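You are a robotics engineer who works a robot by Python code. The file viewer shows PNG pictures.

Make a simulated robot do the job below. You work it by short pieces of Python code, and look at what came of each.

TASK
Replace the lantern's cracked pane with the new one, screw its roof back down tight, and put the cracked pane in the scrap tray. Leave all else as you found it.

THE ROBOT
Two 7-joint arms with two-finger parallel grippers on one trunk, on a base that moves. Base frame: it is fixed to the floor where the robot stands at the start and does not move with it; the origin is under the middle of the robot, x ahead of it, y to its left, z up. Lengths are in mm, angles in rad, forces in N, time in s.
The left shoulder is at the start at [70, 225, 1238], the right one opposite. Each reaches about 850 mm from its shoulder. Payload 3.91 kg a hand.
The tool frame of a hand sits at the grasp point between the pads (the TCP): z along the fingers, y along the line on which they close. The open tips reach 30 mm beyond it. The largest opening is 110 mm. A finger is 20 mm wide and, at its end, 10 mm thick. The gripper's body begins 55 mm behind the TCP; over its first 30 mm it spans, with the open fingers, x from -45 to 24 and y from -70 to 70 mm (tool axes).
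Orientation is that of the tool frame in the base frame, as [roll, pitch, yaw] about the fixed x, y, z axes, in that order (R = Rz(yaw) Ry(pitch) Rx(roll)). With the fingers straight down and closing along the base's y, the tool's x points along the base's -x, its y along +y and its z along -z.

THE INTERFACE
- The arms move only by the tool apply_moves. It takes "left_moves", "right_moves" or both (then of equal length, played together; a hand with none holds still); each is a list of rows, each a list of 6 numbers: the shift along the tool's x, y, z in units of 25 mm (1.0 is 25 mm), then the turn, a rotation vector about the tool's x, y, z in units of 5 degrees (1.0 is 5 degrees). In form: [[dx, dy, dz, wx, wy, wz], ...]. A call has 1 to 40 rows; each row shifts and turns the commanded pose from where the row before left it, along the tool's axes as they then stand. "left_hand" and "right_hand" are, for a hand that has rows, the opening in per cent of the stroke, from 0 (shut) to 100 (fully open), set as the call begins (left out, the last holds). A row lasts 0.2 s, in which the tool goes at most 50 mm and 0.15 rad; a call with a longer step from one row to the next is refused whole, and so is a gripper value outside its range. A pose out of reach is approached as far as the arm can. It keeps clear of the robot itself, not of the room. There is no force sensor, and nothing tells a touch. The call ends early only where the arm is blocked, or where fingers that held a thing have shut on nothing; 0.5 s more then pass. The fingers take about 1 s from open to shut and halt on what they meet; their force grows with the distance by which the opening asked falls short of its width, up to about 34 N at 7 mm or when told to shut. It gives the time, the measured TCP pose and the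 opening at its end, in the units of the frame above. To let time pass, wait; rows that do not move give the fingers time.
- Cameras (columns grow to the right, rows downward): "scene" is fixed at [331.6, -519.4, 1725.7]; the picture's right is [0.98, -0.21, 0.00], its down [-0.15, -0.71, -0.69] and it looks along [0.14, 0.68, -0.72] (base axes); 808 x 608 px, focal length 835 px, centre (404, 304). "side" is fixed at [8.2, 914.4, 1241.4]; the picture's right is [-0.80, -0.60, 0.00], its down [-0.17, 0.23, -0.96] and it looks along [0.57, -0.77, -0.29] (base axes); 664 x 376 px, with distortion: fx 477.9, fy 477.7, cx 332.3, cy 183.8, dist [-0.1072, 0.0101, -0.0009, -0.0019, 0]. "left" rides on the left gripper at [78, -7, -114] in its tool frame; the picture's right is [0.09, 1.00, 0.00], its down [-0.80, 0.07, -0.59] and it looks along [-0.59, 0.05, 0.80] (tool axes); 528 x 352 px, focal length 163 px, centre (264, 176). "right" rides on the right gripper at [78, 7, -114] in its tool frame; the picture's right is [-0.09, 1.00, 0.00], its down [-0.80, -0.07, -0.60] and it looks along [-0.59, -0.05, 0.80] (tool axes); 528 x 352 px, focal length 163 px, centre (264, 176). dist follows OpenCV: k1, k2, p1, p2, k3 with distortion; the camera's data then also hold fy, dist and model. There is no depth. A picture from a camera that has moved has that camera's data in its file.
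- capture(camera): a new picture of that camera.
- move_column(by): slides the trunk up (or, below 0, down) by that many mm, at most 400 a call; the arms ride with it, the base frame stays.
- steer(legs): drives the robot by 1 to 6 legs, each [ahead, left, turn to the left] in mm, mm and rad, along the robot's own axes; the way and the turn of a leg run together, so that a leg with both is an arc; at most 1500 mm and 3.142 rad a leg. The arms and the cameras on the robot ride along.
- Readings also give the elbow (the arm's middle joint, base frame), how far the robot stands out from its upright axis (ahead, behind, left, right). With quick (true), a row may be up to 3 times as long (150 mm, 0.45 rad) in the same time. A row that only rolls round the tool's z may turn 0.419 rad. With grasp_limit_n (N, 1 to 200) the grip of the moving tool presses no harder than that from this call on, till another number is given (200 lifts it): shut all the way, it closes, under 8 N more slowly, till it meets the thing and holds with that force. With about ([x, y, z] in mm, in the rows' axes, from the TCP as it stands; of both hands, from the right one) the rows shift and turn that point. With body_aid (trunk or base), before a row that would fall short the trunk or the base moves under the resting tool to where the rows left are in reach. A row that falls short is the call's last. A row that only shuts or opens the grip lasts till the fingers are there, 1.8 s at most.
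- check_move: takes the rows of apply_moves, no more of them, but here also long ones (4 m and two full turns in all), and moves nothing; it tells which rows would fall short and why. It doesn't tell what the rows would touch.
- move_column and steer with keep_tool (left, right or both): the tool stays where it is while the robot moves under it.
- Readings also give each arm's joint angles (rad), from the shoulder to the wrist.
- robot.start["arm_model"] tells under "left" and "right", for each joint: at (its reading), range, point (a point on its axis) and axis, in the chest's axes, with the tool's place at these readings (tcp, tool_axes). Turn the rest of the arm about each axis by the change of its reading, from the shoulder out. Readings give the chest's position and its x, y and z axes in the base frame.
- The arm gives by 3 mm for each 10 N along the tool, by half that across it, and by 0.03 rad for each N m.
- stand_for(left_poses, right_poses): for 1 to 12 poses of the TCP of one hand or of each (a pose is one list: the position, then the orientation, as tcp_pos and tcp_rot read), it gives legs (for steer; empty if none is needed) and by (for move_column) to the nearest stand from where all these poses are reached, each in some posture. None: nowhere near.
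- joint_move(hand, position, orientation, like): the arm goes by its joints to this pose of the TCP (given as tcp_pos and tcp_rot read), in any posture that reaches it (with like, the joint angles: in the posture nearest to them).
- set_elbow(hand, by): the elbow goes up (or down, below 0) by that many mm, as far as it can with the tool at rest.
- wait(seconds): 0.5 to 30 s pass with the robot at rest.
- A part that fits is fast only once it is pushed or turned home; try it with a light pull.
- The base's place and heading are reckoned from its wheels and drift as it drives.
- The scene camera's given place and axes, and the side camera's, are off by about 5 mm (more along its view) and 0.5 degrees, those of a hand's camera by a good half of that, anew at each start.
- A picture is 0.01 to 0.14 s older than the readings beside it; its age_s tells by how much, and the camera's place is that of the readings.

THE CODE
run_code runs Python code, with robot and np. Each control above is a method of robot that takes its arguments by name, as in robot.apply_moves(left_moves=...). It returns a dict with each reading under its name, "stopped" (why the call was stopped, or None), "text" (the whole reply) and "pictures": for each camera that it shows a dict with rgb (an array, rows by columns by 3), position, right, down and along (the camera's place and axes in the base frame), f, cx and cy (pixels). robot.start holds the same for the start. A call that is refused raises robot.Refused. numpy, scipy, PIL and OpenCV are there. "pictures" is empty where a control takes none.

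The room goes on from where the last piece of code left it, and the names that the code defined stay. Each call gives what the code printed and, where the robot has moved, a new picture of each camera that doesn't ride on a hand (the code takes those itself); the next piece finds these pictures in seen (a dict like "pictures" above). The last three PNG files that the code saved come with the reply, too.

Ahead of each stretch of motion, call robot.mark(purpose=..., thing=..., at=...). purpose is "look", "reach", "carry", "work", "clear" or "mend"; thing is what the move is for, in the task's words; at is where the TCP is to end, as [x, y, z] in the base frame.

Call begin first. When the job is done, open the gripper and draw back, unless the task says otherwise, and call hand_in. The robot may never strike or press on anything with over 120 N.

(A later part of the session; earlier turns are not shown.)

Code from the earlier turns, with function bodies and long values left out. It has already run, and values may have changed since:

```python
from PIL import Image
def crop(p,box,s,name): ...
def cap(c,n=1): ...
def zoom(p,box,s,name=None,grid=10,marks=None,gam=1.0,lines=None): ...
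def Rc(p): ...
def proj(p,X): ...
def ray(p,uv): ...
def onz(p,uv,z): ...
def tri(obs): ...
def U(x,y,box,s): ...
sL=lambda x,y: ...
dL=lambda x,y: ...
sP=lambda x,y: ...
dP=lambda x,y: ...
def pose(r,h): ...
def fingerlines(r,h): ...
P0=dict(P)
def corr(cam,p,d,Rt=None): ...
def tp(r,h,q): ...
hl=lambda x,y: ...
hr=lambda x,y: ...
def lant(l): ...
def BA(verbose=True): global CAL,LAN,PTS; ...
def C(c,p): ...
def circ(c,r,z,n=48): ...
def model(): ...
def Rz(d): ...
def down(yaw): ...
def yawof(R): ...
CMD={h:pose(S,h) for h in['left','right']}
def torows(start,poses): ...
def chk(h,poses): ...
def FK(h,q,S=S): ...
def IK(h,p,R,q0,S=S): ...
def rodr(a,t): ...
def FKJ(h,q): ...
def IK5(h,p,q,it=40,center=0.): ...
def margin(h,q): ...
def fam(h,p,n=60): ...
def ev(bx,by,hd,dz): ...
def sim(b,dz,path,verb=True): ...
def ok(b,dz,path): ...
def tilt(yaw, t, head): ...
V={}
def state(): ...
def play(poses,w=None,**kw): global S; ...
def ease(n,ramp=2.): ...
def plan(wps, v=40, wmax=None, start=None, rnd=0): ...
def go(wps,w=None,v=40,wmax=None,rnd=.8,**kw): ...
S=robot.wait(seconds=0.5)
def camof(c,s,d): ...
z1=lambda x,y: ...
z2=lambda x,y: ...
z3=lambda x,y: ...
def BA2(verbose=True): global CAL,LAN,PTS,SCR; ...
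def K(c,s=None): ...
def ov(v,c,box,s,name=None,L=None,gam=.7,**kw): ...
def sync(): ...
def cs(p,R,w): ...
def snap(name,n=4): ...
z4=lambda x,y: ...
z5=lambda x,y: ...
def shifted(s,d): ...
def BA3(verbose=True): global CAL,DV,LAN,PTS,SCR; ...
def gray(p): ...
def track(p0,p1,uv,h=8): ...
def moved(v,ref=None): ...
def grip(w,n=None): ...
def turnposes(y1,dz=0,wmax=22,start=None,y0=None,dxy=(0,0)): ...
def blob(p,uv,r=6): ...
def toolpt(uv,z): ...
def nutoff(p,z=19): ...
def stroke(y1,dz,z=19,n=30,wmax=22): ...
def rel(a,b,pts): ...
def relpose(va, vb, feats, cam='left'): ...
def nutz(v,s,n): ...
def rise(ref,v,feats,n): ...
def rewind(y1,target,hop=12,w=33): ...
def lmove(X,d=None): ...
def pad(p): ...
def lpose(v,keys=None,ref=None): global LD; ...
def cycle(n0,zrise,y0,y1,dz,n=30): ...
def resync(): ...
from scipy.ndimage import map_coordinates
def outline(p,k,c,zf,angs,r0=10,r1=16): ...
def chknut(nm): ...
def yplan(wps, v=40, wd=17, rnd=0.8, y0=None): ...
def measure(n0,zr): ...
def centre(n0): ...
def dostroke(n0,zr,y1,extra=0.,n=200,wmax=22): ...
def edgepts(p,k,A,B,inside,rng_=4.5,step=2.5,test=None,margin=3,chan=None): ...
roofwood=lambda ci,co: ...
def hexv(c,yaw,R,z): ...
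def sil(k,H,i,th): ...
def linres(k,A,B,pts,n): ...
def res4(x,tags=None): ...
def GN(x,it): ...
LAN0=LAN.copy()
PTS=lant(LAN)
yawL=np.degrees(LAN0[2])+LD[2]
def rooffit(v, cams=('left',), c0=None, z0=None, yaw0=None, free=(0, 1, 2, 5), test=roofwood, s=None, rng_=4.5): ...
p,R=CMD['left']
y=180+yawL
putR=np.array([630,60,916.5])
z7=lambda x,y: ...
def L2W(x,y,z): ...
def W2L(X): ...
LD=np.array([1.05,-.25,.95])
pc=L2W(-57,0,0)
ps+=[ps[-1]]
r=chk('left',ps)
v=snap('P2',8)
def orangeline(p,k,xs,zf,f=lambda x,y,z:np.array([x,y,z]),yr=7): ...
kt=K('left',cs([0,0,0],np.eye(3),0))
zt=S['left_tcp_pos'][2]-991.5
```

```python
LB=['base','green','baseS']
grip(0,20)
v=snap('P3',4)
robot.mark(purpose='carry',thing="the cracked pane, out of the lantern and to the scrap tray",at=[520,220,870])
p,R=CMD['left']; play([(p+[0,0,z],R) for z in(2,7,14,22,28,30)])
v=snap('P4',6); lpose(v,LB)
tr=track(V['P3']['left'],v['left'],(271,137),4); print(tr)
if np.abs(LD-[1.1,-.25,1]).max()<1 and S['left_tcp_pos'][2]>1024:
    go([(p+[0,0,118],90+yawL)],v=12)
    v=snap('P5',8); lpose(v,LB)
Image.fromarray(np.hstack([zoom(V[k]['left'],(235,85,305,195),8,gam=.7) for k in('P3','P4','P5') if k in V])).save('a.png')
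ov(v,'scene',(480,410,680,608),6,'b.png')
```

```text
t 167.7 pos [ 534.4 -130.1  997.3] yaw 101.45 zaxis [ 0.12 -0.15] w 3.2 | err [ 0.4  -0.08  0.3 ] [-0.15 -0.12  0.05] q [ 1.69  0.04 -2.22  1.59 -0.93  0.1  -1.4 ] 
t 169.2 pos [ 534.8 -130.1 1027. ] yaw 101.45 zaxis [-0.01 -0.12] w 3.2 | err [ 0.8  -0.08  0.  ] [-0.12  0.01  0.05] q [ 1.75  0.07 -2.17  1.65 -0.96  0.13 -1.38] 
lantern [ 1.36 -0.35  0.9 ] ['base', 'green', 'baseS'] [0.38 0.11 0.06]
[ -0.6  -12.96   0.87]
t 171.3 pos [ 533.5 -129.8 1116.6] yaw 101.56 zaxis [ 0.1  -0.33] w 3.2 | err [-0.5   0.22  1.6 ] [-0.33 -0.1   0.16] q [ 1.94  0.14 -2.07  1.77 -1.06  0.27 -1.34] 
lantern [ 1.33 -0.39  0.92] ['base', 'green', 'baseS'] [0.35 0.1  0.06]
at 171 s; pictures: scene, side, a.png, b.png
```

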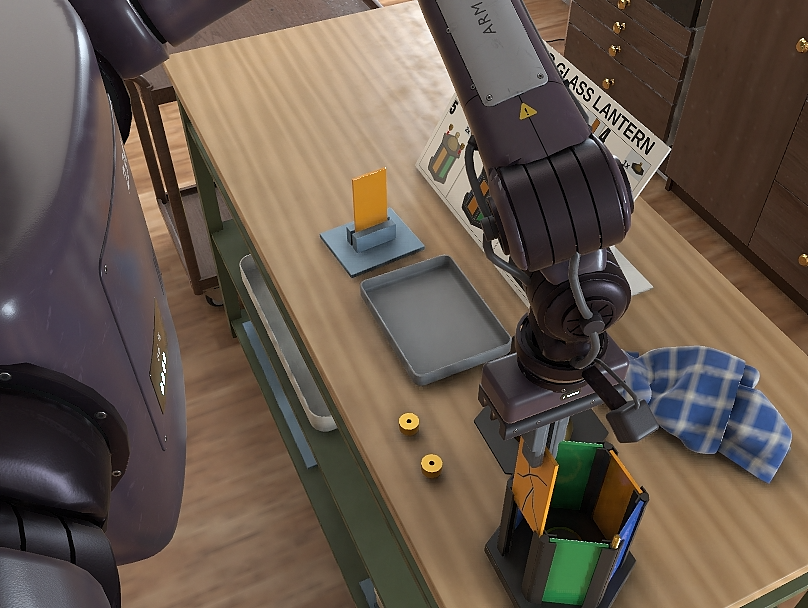

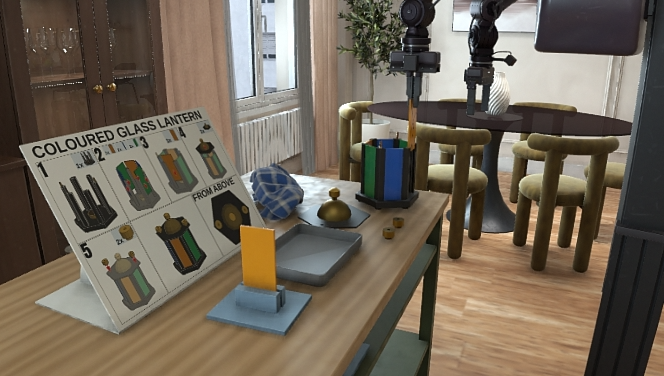

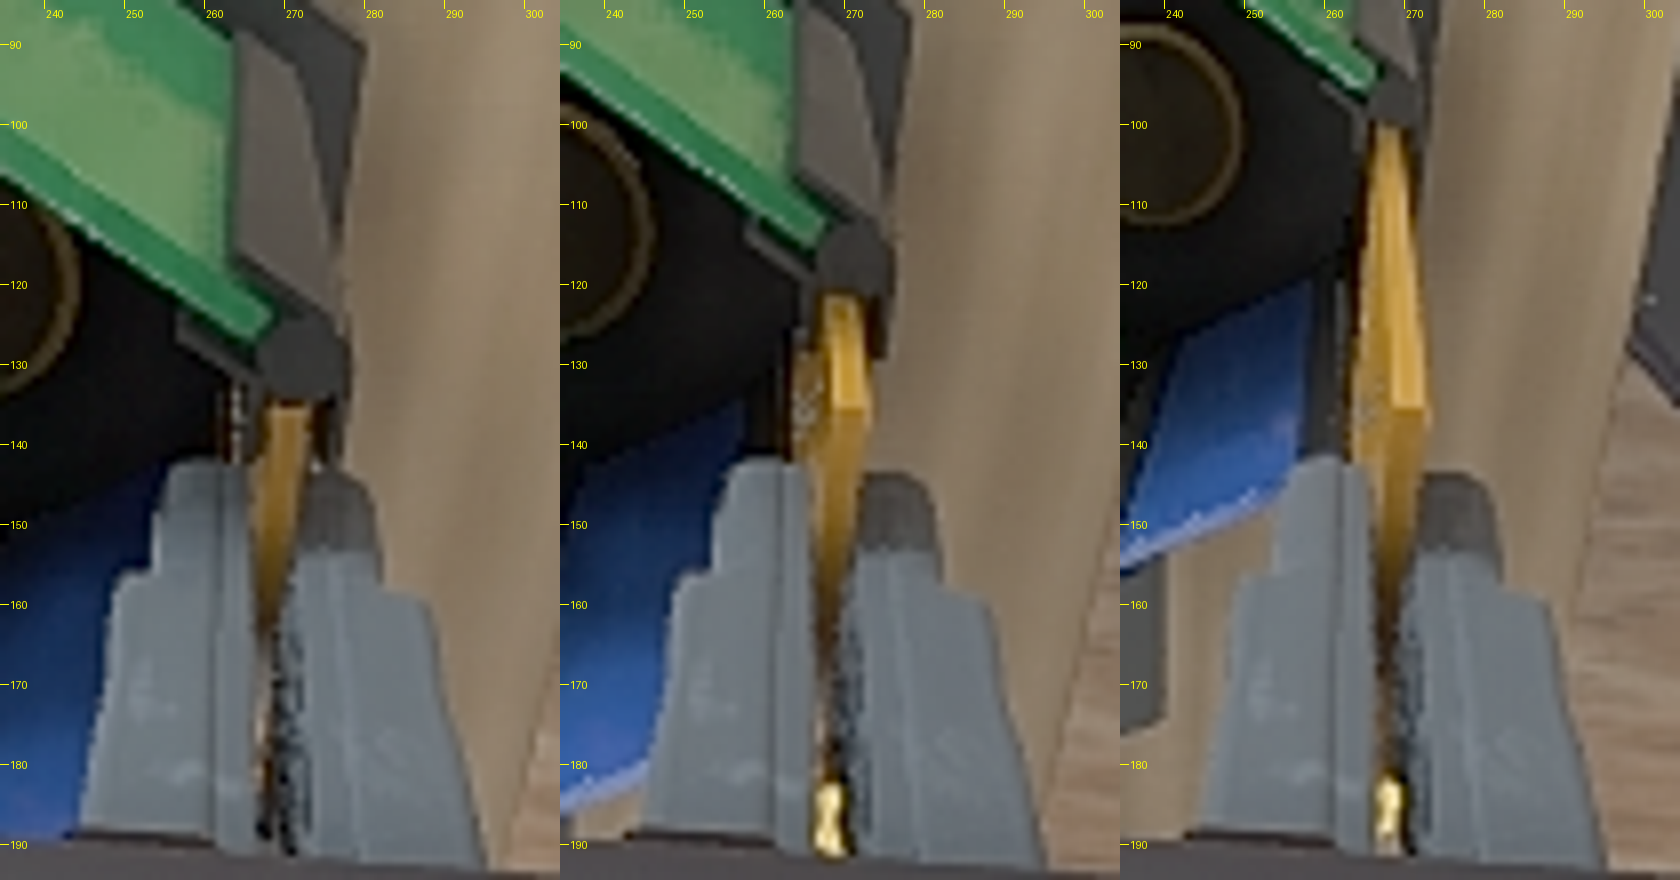

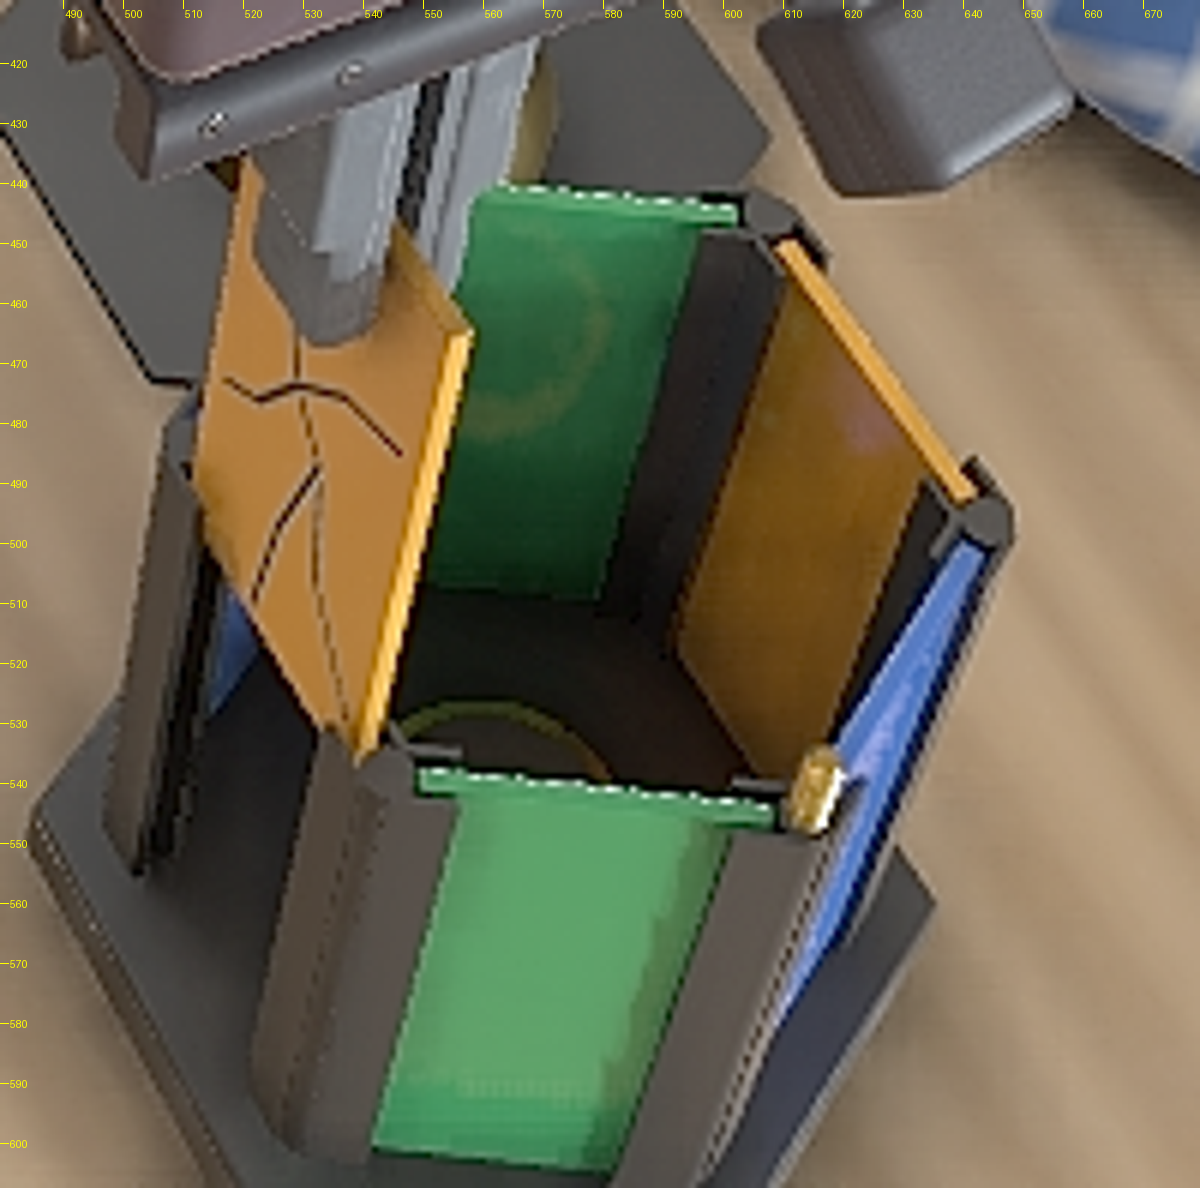

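```python
v=V['P5']
def trayfit():
    obs=[('scene',P0['scene'],None),('side',P0['side'],None)]
zoom(P0['scene'],(350,245,525,395),7,'a.png')
print(tri([(K('scene'),np.array([362.5,283.])),(K('side'),dP(770,358))]),tri([(K('scene'),np.array([419,378.5])),(K('side'),dP(998,116))]),tri([(K('scene'),np.array([510.5,341.5])),(K('side'),dP(622,55))]))
for uv in[(359.5,281.5),(447,253.5),(514,342),(417,380)]: print(onz(K('scene'),uv,864))
def rect(c,h,a,b,z): R=Rz(h); return np.array([np.r_[c,z]+R@np.array([i*a,j*b,0]) for i,j in[(1,1),(1,-1),(-1,-1),(-1,1),(1,1)]])
T4=np.array([onz(K('scene'),uv,864) for uv in[(359.5,281.5),(447,253.5),(514,342),(417,380)]]); tc=T4.mean(0)[:2]; d=(T4[0]-T4[3]+T4[1]-T4[2])/2; th=np.degrees(np.arctan2(d[1],d[0])); print(tc,th,np.linalg.norm(d))
L=[rect(tc,th,100,73,864),rect(tc,th,96,69,843)]
zoom(P0['scene'],(350,245,525,395),7,'a.png',lines=[proj(K('scene'),l) for l in L])
zoom(P0['side'],(255,210,375,295),9,'b.png',lines=[proj(K('side'),l) for l in L])
zoom(V['stand']['left'],(335,115,445,195),9,'c.png',lines=[proj(K('left',V['stand']['R']),l) for l in L])
def traypose(h,s,z,w,t=45):
    # the lower finger's inner tip edge at (s along the heading from the tray's middle, height z), opening w
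    R=tilt(h+90,t,h); e=np.array([np.cos(np.radians(h)),np.sin(np.radians(h)),0]); tip=np.r_[tc,z]+s*e
    lo=R[:,1]*(-np.sign(R[2,1])); return tip-30*R[:,2]-lo*w/2,R
p,R=CMD['left']
for h in(th,92,80):
    a=traypose(h,86-74.6,843+75,4); b=traypose(h,86-122,853,40); c=traypose(h,86-135,853,40)
    wps=[(p+[0,0,45],R),([500,60,1140],down(150)),(a[0]+[0,0,50],a[1]),a,b,c,(c[0]+[0,0,80],c[1]),([500,330,1070],down(199)),([480,454,1030],down(199)),([480,454,982],down(199))]
    print(h,a[0],b[0]); chk('left',wps)
    q=np.array(S['left_joint angles'])
    ps=plan(wps[:6])
    for pp,RR in ps: q,e=IK('left',pp,RR,q,S)
    print(q,e,FK('left',q,S)[2][3:].round())
```

```text
(array([446.09, 341.93, 864.61]), [array([-0.76,  0.7 ]), array([-0.77, -0.46])]) (array([490.78, 154.76, 861.99]), [array([ 0.52, -0.45]), array([0.39, 0.21])]) (array([626.89, 191.01, 862.98]), [array([ 0.32, -0.36]), array([0.25, 0.18])])
[443.75 347.73 864.  ]
[583.53 379.59 864.  ]
[630.32 187.77 864.  ]
[486.47 150.69 864.  ]
[536.02 266.44] 102.96257881538362 199.51679309944714
102.96257881538362 [537.9  258.26 940.63] [545.68 224.47 888.36]
every row is in reach
[ 1.28  0.15 -2.51  0.98 -1.33 -0.04 -0.33] 0.00024609458671420725 [[ 459.  135. 1306.]
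 [ 593.   30. 1076.]
 [ 579.   81. 1023.]
 [ 570.  119.  984.]]
92 [536.31 258.05 940.63] [537.52 223.4  888.36]
every row is in reach
[ 1.31  0.21 -2.5   1.18 -1.29 -0.22 -0.35] 0.0001786243135111358 [[ 460.  151. 1317.]
 [ 560.   29. 1078.]
 [ 543.   76. 1023.]
 [ 541.  115.  984.]]
80 [534.56 258.17 940.63] [528.54 224.03 888.36]
every row is in reach
[ 1.33  0.27 -2.51  1.35 -1.26 -0.43 -0.4 ] 0.00019743814918484447 [[ 458.  168. 1324.]
 [ 524.   35. 1079.]
 [ 503.   79. 1023.]
 [ 510.  117.  984.]]
at 171 s; pictures: scene, side, a.png, b.png, c.png
```

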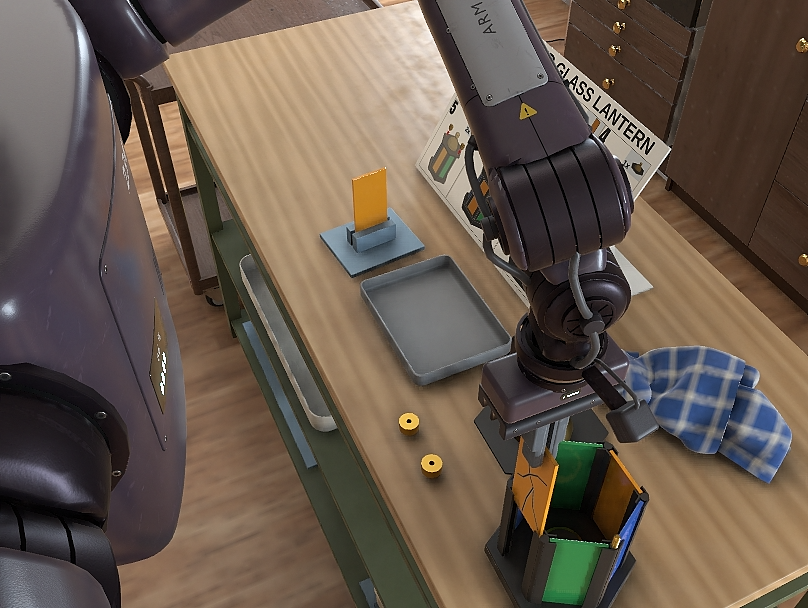

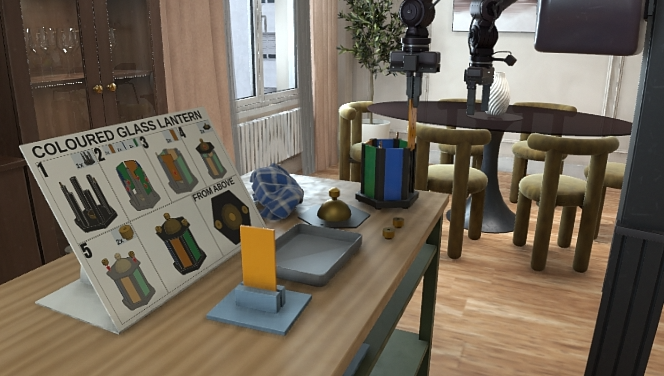

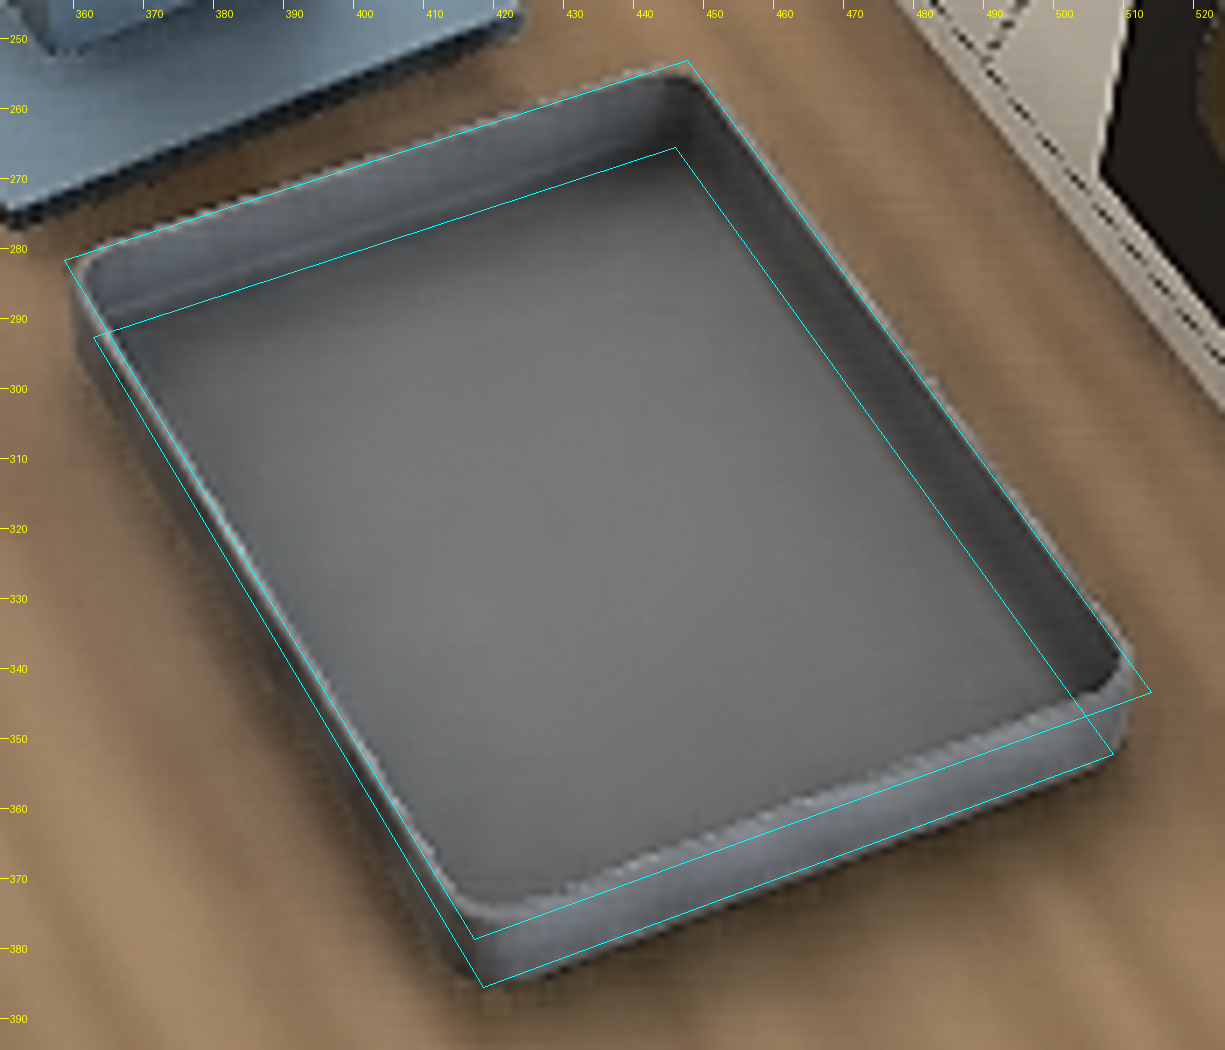

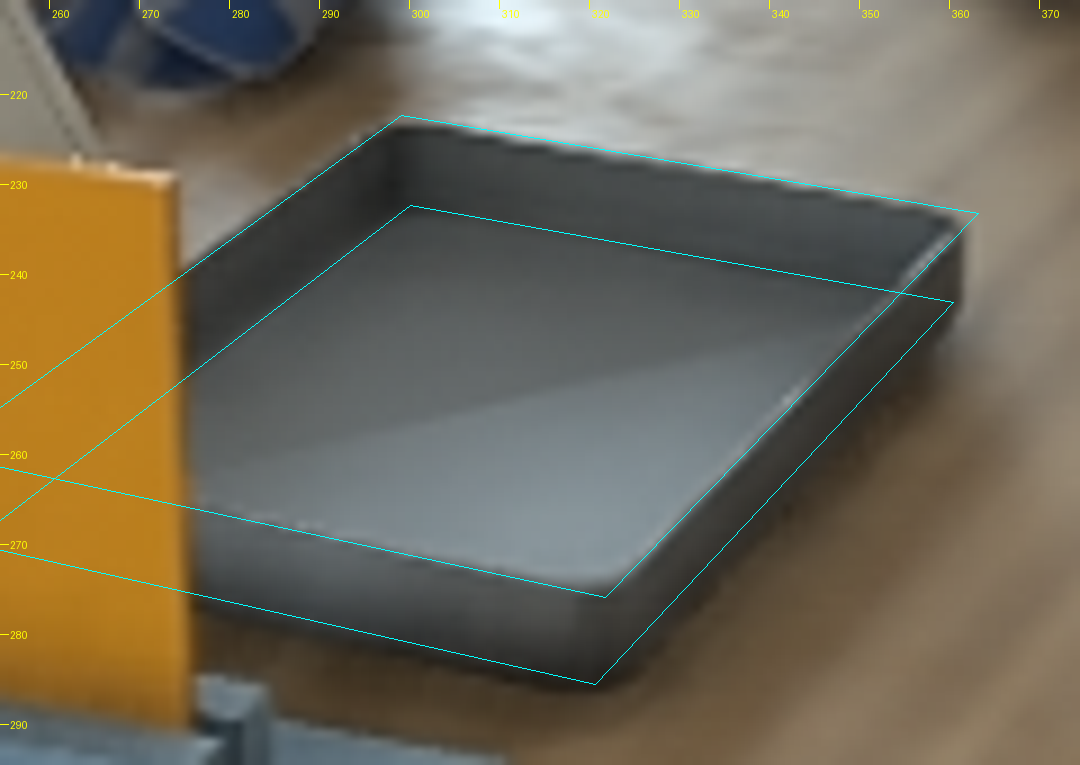

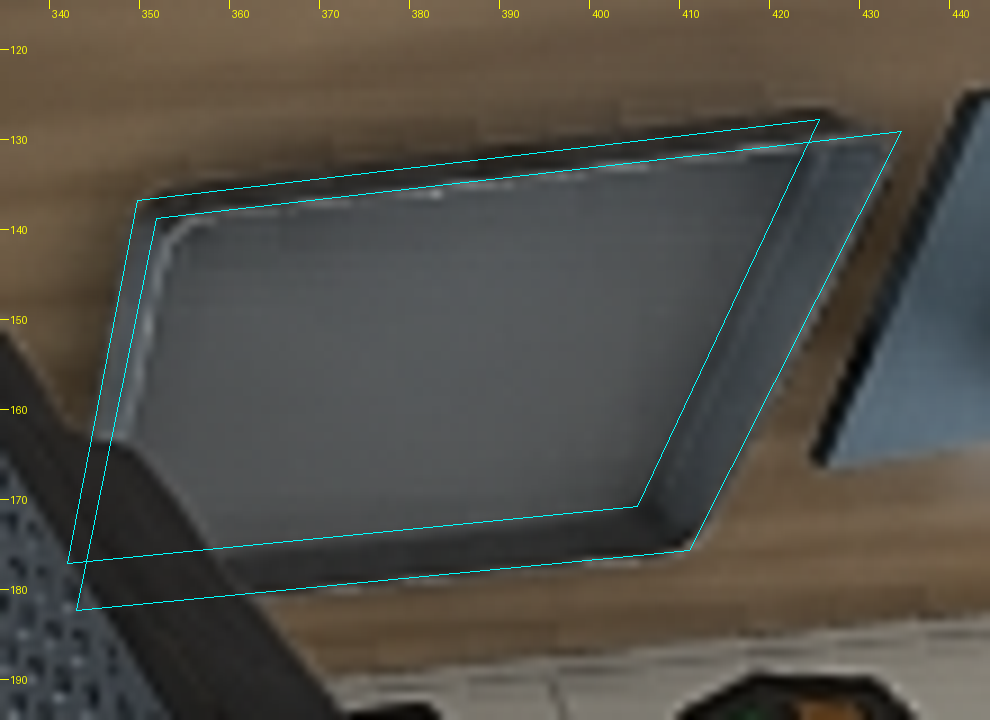

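```python
h=99; p,R=CMD['left']
a=traypose(h,87-74.6,843.5+74.6+1.5,4)
ps=plan([(p+[0,0,14],R,7),(p+[0,0,45],R,25),([500,60,1140],down(150)),(a[0]+[0,0,40],a[1]),(a[0]+[0,0,10],a[1],18),(a[0],a[1],6)],rnd=.8); ps+=[ps[-1]]
r=chk('left',ps)
if 'every' in r['text']:
    play(ps); v=snap('T1',6)
    pb=np.array([tp(S,'left',q) for q in[(27.3,0,5.5),(27.3,0,135.5),(-27.3,0,135.5),(-27.3,0,5.5),(27.3,0,5.5)]]); print(pb)
    ov(v,'scene',(350,235,545,405),6,'a.png',[pb]); ov(v,'side',(255,160,385,295),8,'b.png',[pb]); ov(v,'scene',(490,465,570,555),12,'c.png',gam=.5)
```

```text
every row is in reach
t 176.5 pos [536.4 260.1 941.5] yaw 189.22 zaxis [-6.62 40.02] w 3.2 | err [-0.77  0.96 -0.73] [0.04 0.18 0.22] q [ 1.48  0.38 -2.5   1.34 -1.34 -0.18 -0.33] 
[[562.71 268.32 937.53]
 [547.69 359.12 845.72]
 [493.79 350.36 845.88]
 [508.82 259.57 937.7 ]
 [562.71 268.32 937.53]]
at 177 s; pictures: scene, side, a.png, b.png, c.png
```

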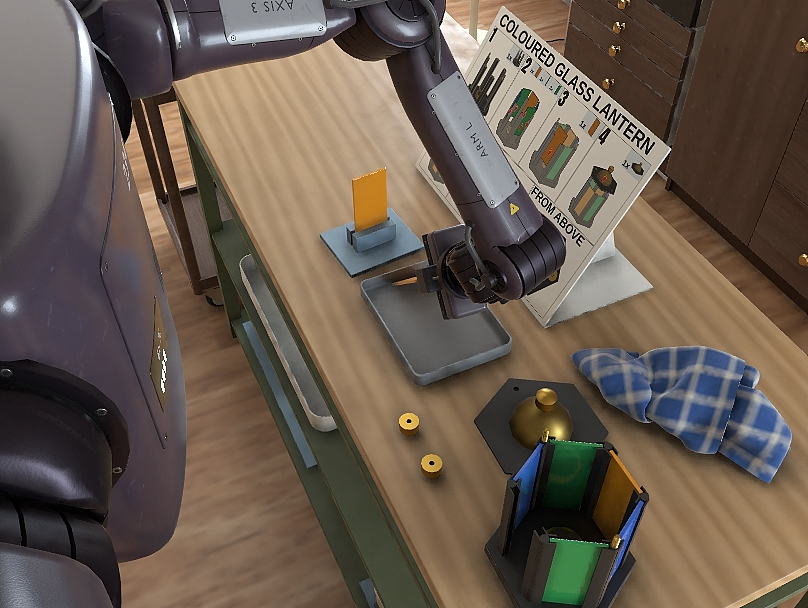

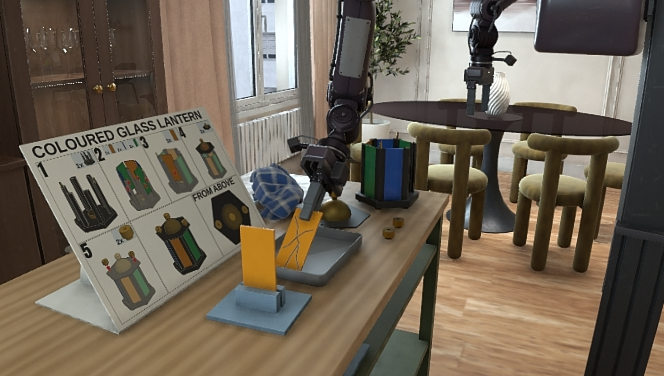

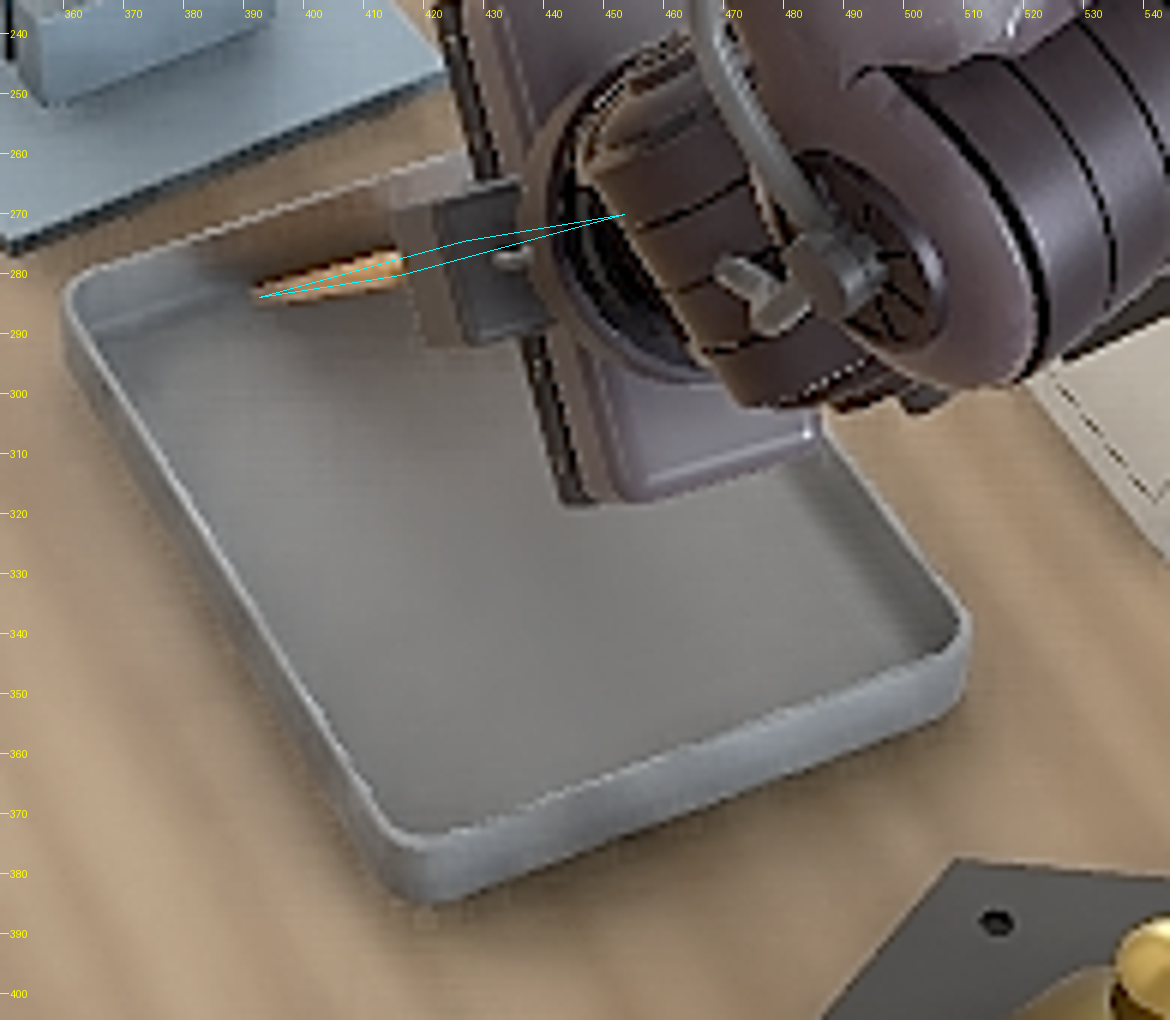

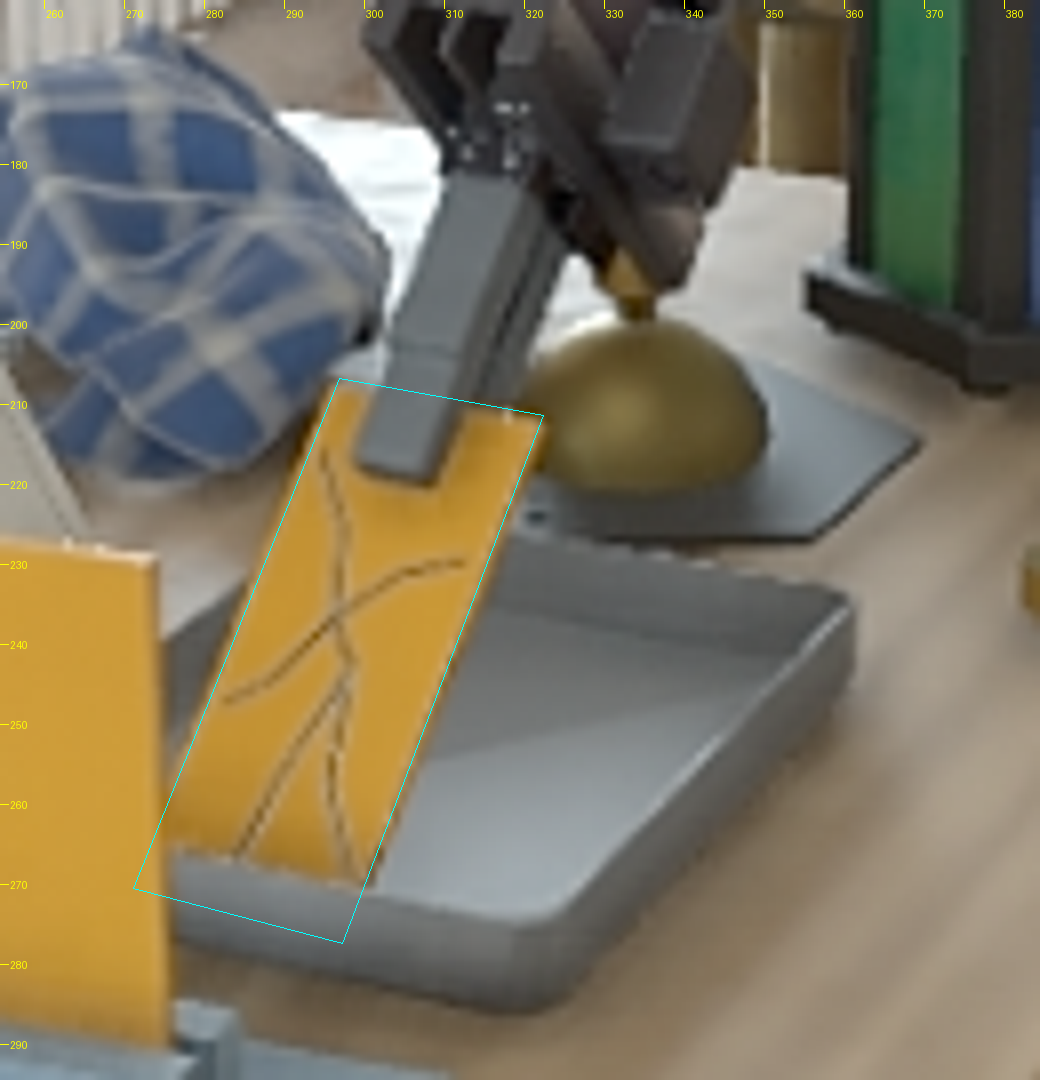

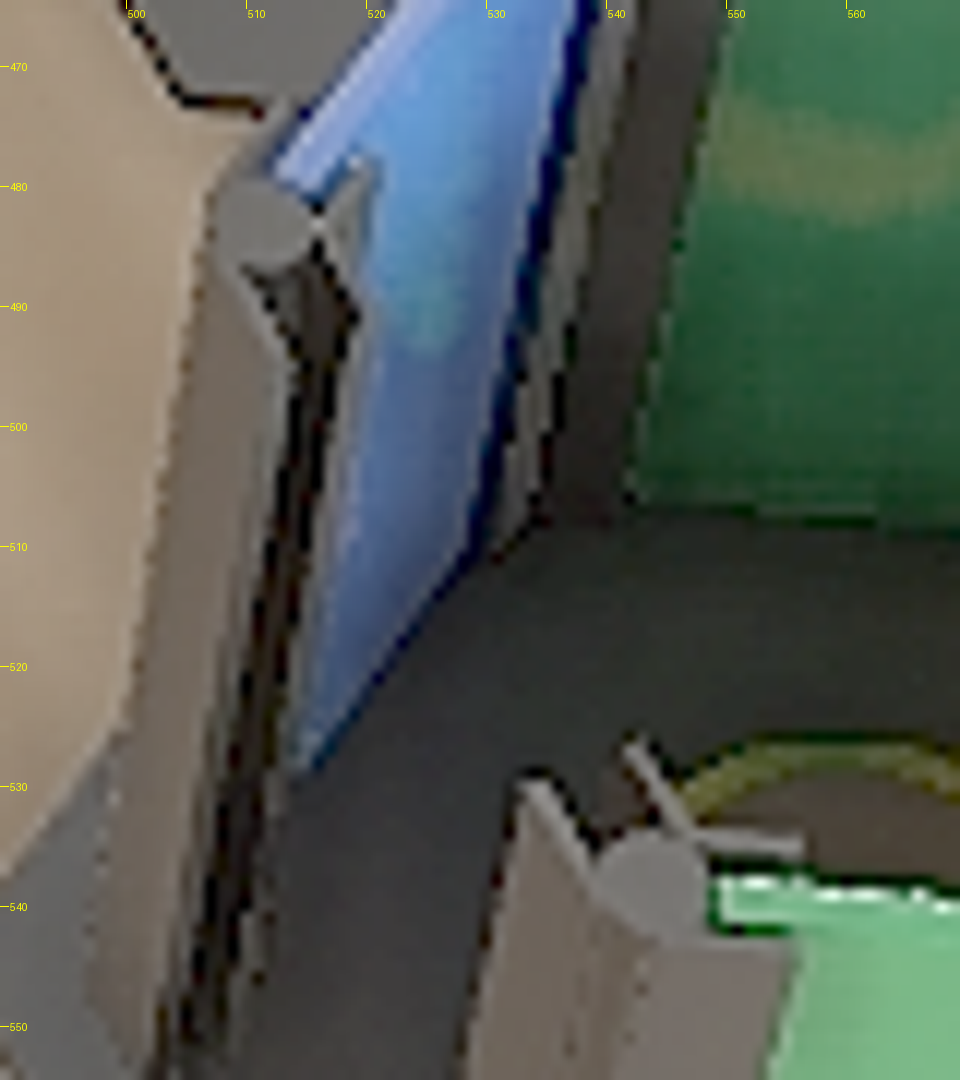

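```python
ps=[CMD['left']]
for s in ease(7,1.5):
    al=np.radians(37+(7.5-37)*s); d=23+(10-23)*s
    ps.append(traypose(h,87-130*np.cos(al)+d*.707,843.5+130*np.sin(al)-d*.707+.8*s,40))
play(ps,40)
v=snap('T2',3)
robot.mark(purpose='clear',thing="the cracked pane, in the scrap tray",at=[545,208,930])
play([traypose(h,s,z,40) for s,z in((-38,854),(-43,854),(-48,854),(-51,857),(-52,872),(-52,892))])
v=snap('T3',4)
Image.fromarray(np.hstack([ov(V[k],'side',(255,180,385,295),6) for k in('T2','T3')])).save('b.png'); ov(v,'scene',(350,235,545,405),6,'a.png')
```

```text
t 179.2 pos [542.3 226.3 888.6] yaw 189.22 zaxis [-6.59 40.06] w 40.4 | err [-0.27  1.23 -0.95] [0.11 0.13 0.22] q [ 1.27  0.26 -2.4   1.08 -1.35 -0.21 -0.38] 
t 180.8 pos [547.  208.6 927.6] yaw 189.11 zaxis [-6.43 40.09] w 40.3 | err [1.74 0.5  0.24] [0.12 0.02 0.11] q [ 1.36  0.28 -2.36  1.2  -1.44 -0.21 -0.33]
at 181 s; pictures: scene, side, b.png, a.png
```

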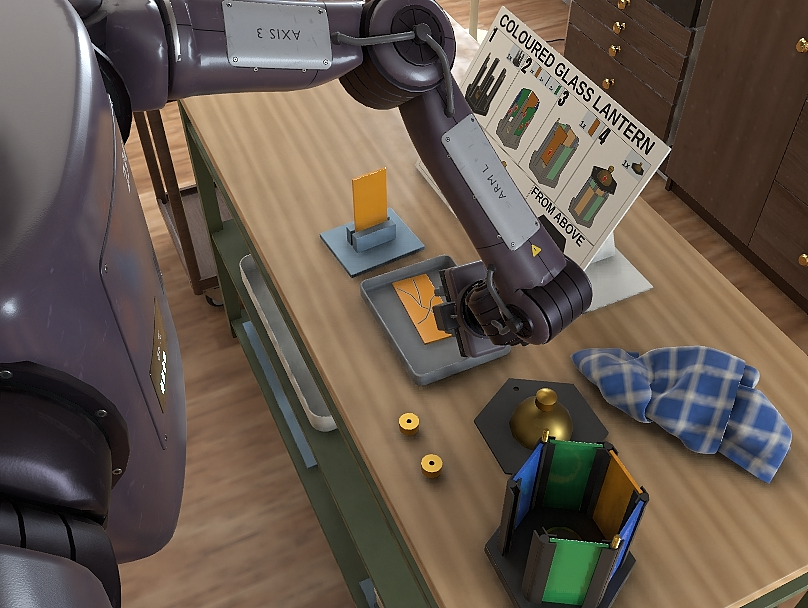

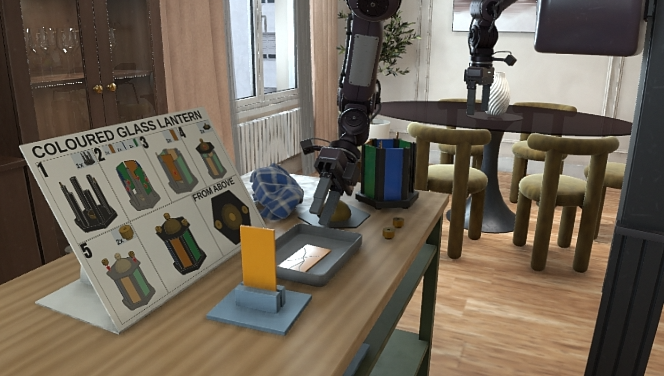

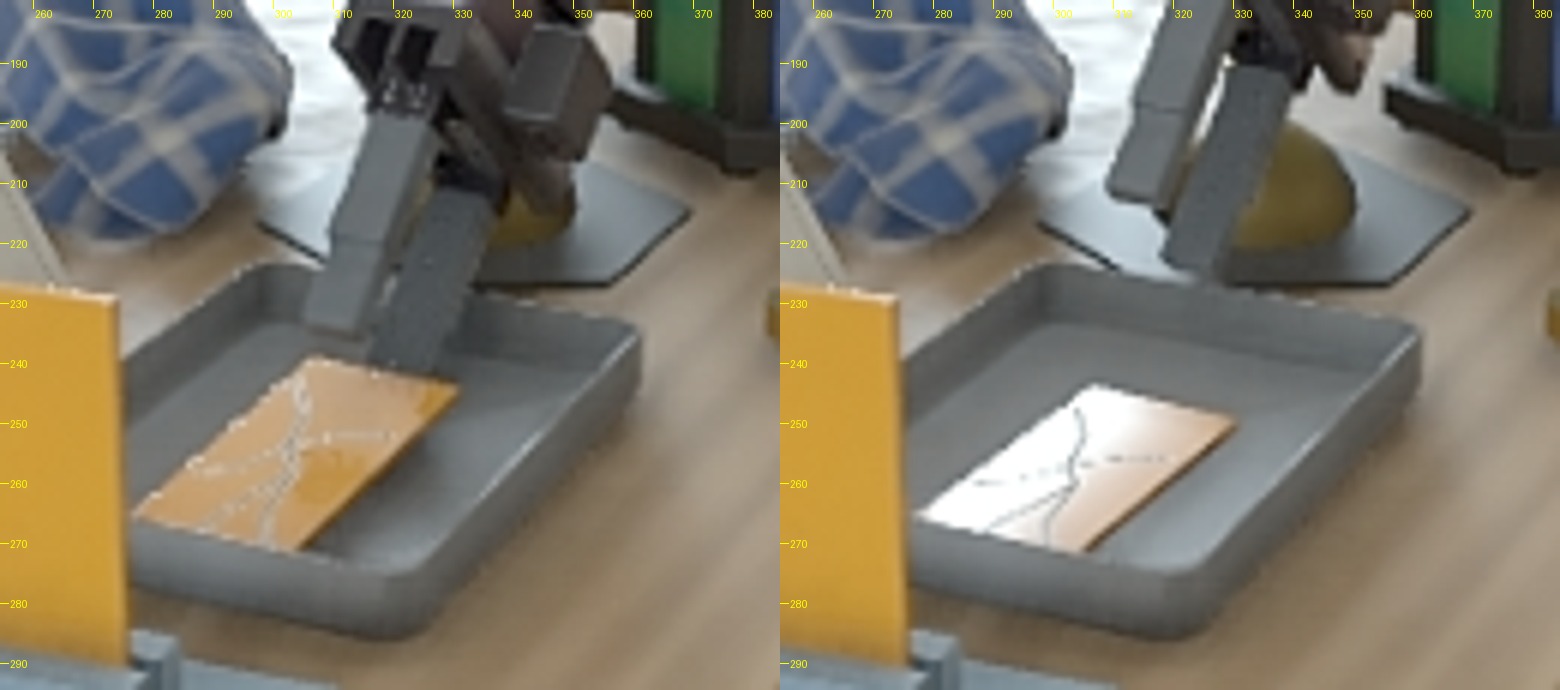

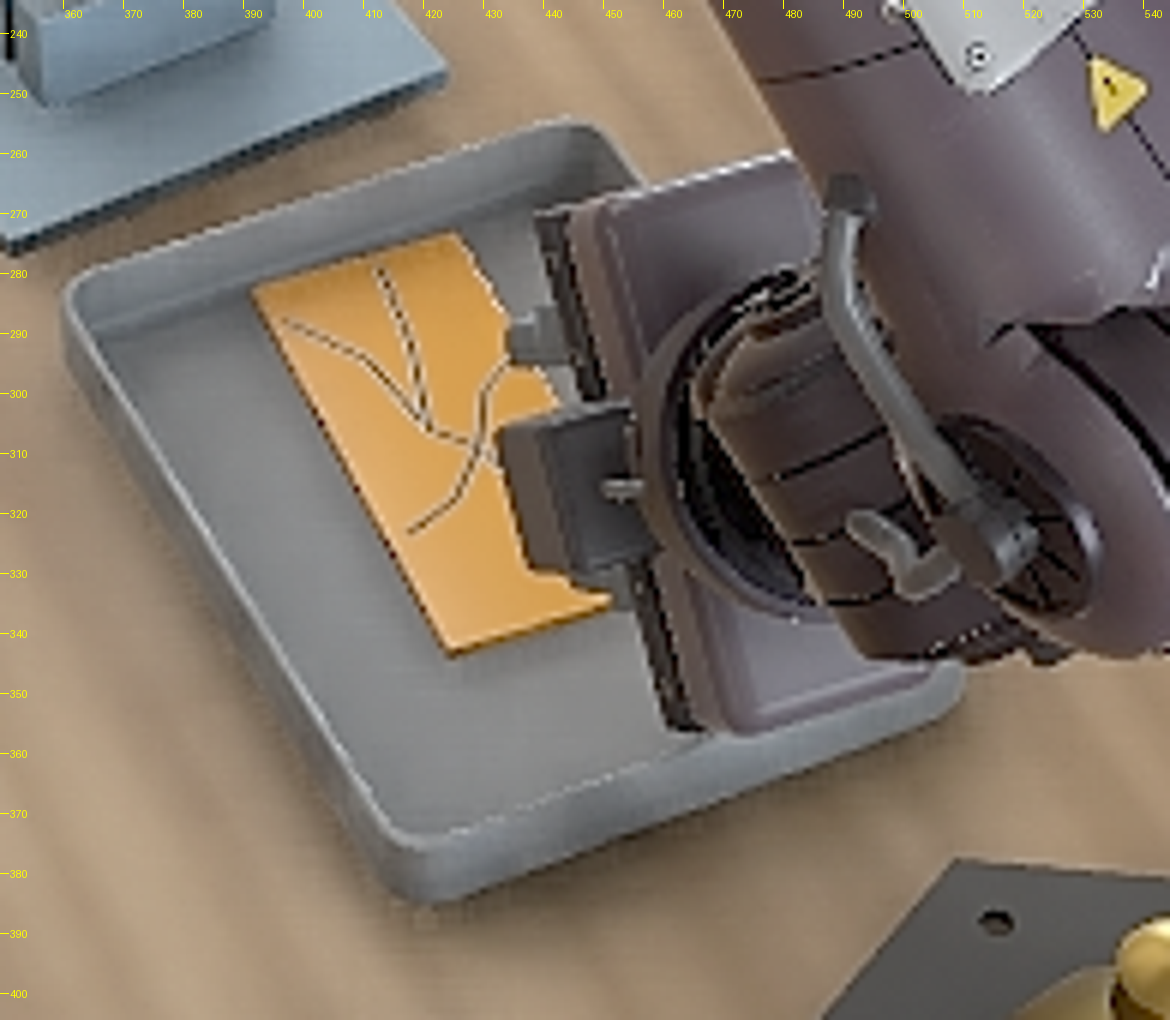

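```python
np0=(PTS['paneTL']+PTS['paneTR'])/2; d=PTS['baseC']-PTS['baseA']; ny=180+np.degrees(np.arctan2(d[1],d[0])); print(np0,ny)
robot.mark(purpose='reach',thing="the new pane",at=[np0[0],np0[1],982])
ps=plan([([505,340,1035],tilt(195,12,99)),([np0[0],np0[1],1045],ny),([np0[0],np0[1],1018],ny,14)]); ps+=[ps[-1]]
r=chk('left',ps)
chk('left',[ps[7],ps[-1],([np0[0],np0[1],982],down(ny)),([np0[0],np0[1],1035],down(ny)),([510,250,1085],down(170)),([510,20,1155],down(120)),([534,-130,1155],down(101.4)),([534,-130,997],down(101.4))])
if 'every' in r['text']:
    play(ps,24); v=snap('N1',8); zt=S['left_tcp_pos'][2]-977
    tb=lambda z:np.array([[a*27.3,b*2,z] for a,b in[(1,1),(1,-1),(-1,-1),(-1,1),(1,1)]])
    zoom(v['left'],(210,80,330,200),10,'a.png',gam=.9,lines=[proj(kt,tb(zt))])
    zoom(v['side'],(220,170,300,260),10,'b.png',lines=[proj(K('side'),l) for l in fingerlines(S,'left')])
```

```text
[480.16 453.89 976.92] 198.29108368742914
every row is in reach
every row is in reach
t 184.3 pos [ 480.3  453.6 1017.6] yaw 198.11 zaxis [ 0.34 -0.11] w 24.2 | err [ 0.14 -0.29 -0.4 ] [-0.11 -0.34 -0.19] q [ 1.71  1.47 -2.16  1.39 -1.11  0.1  -1.33]
at 184 s; pictures: scene, side, a.png, b.png
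```

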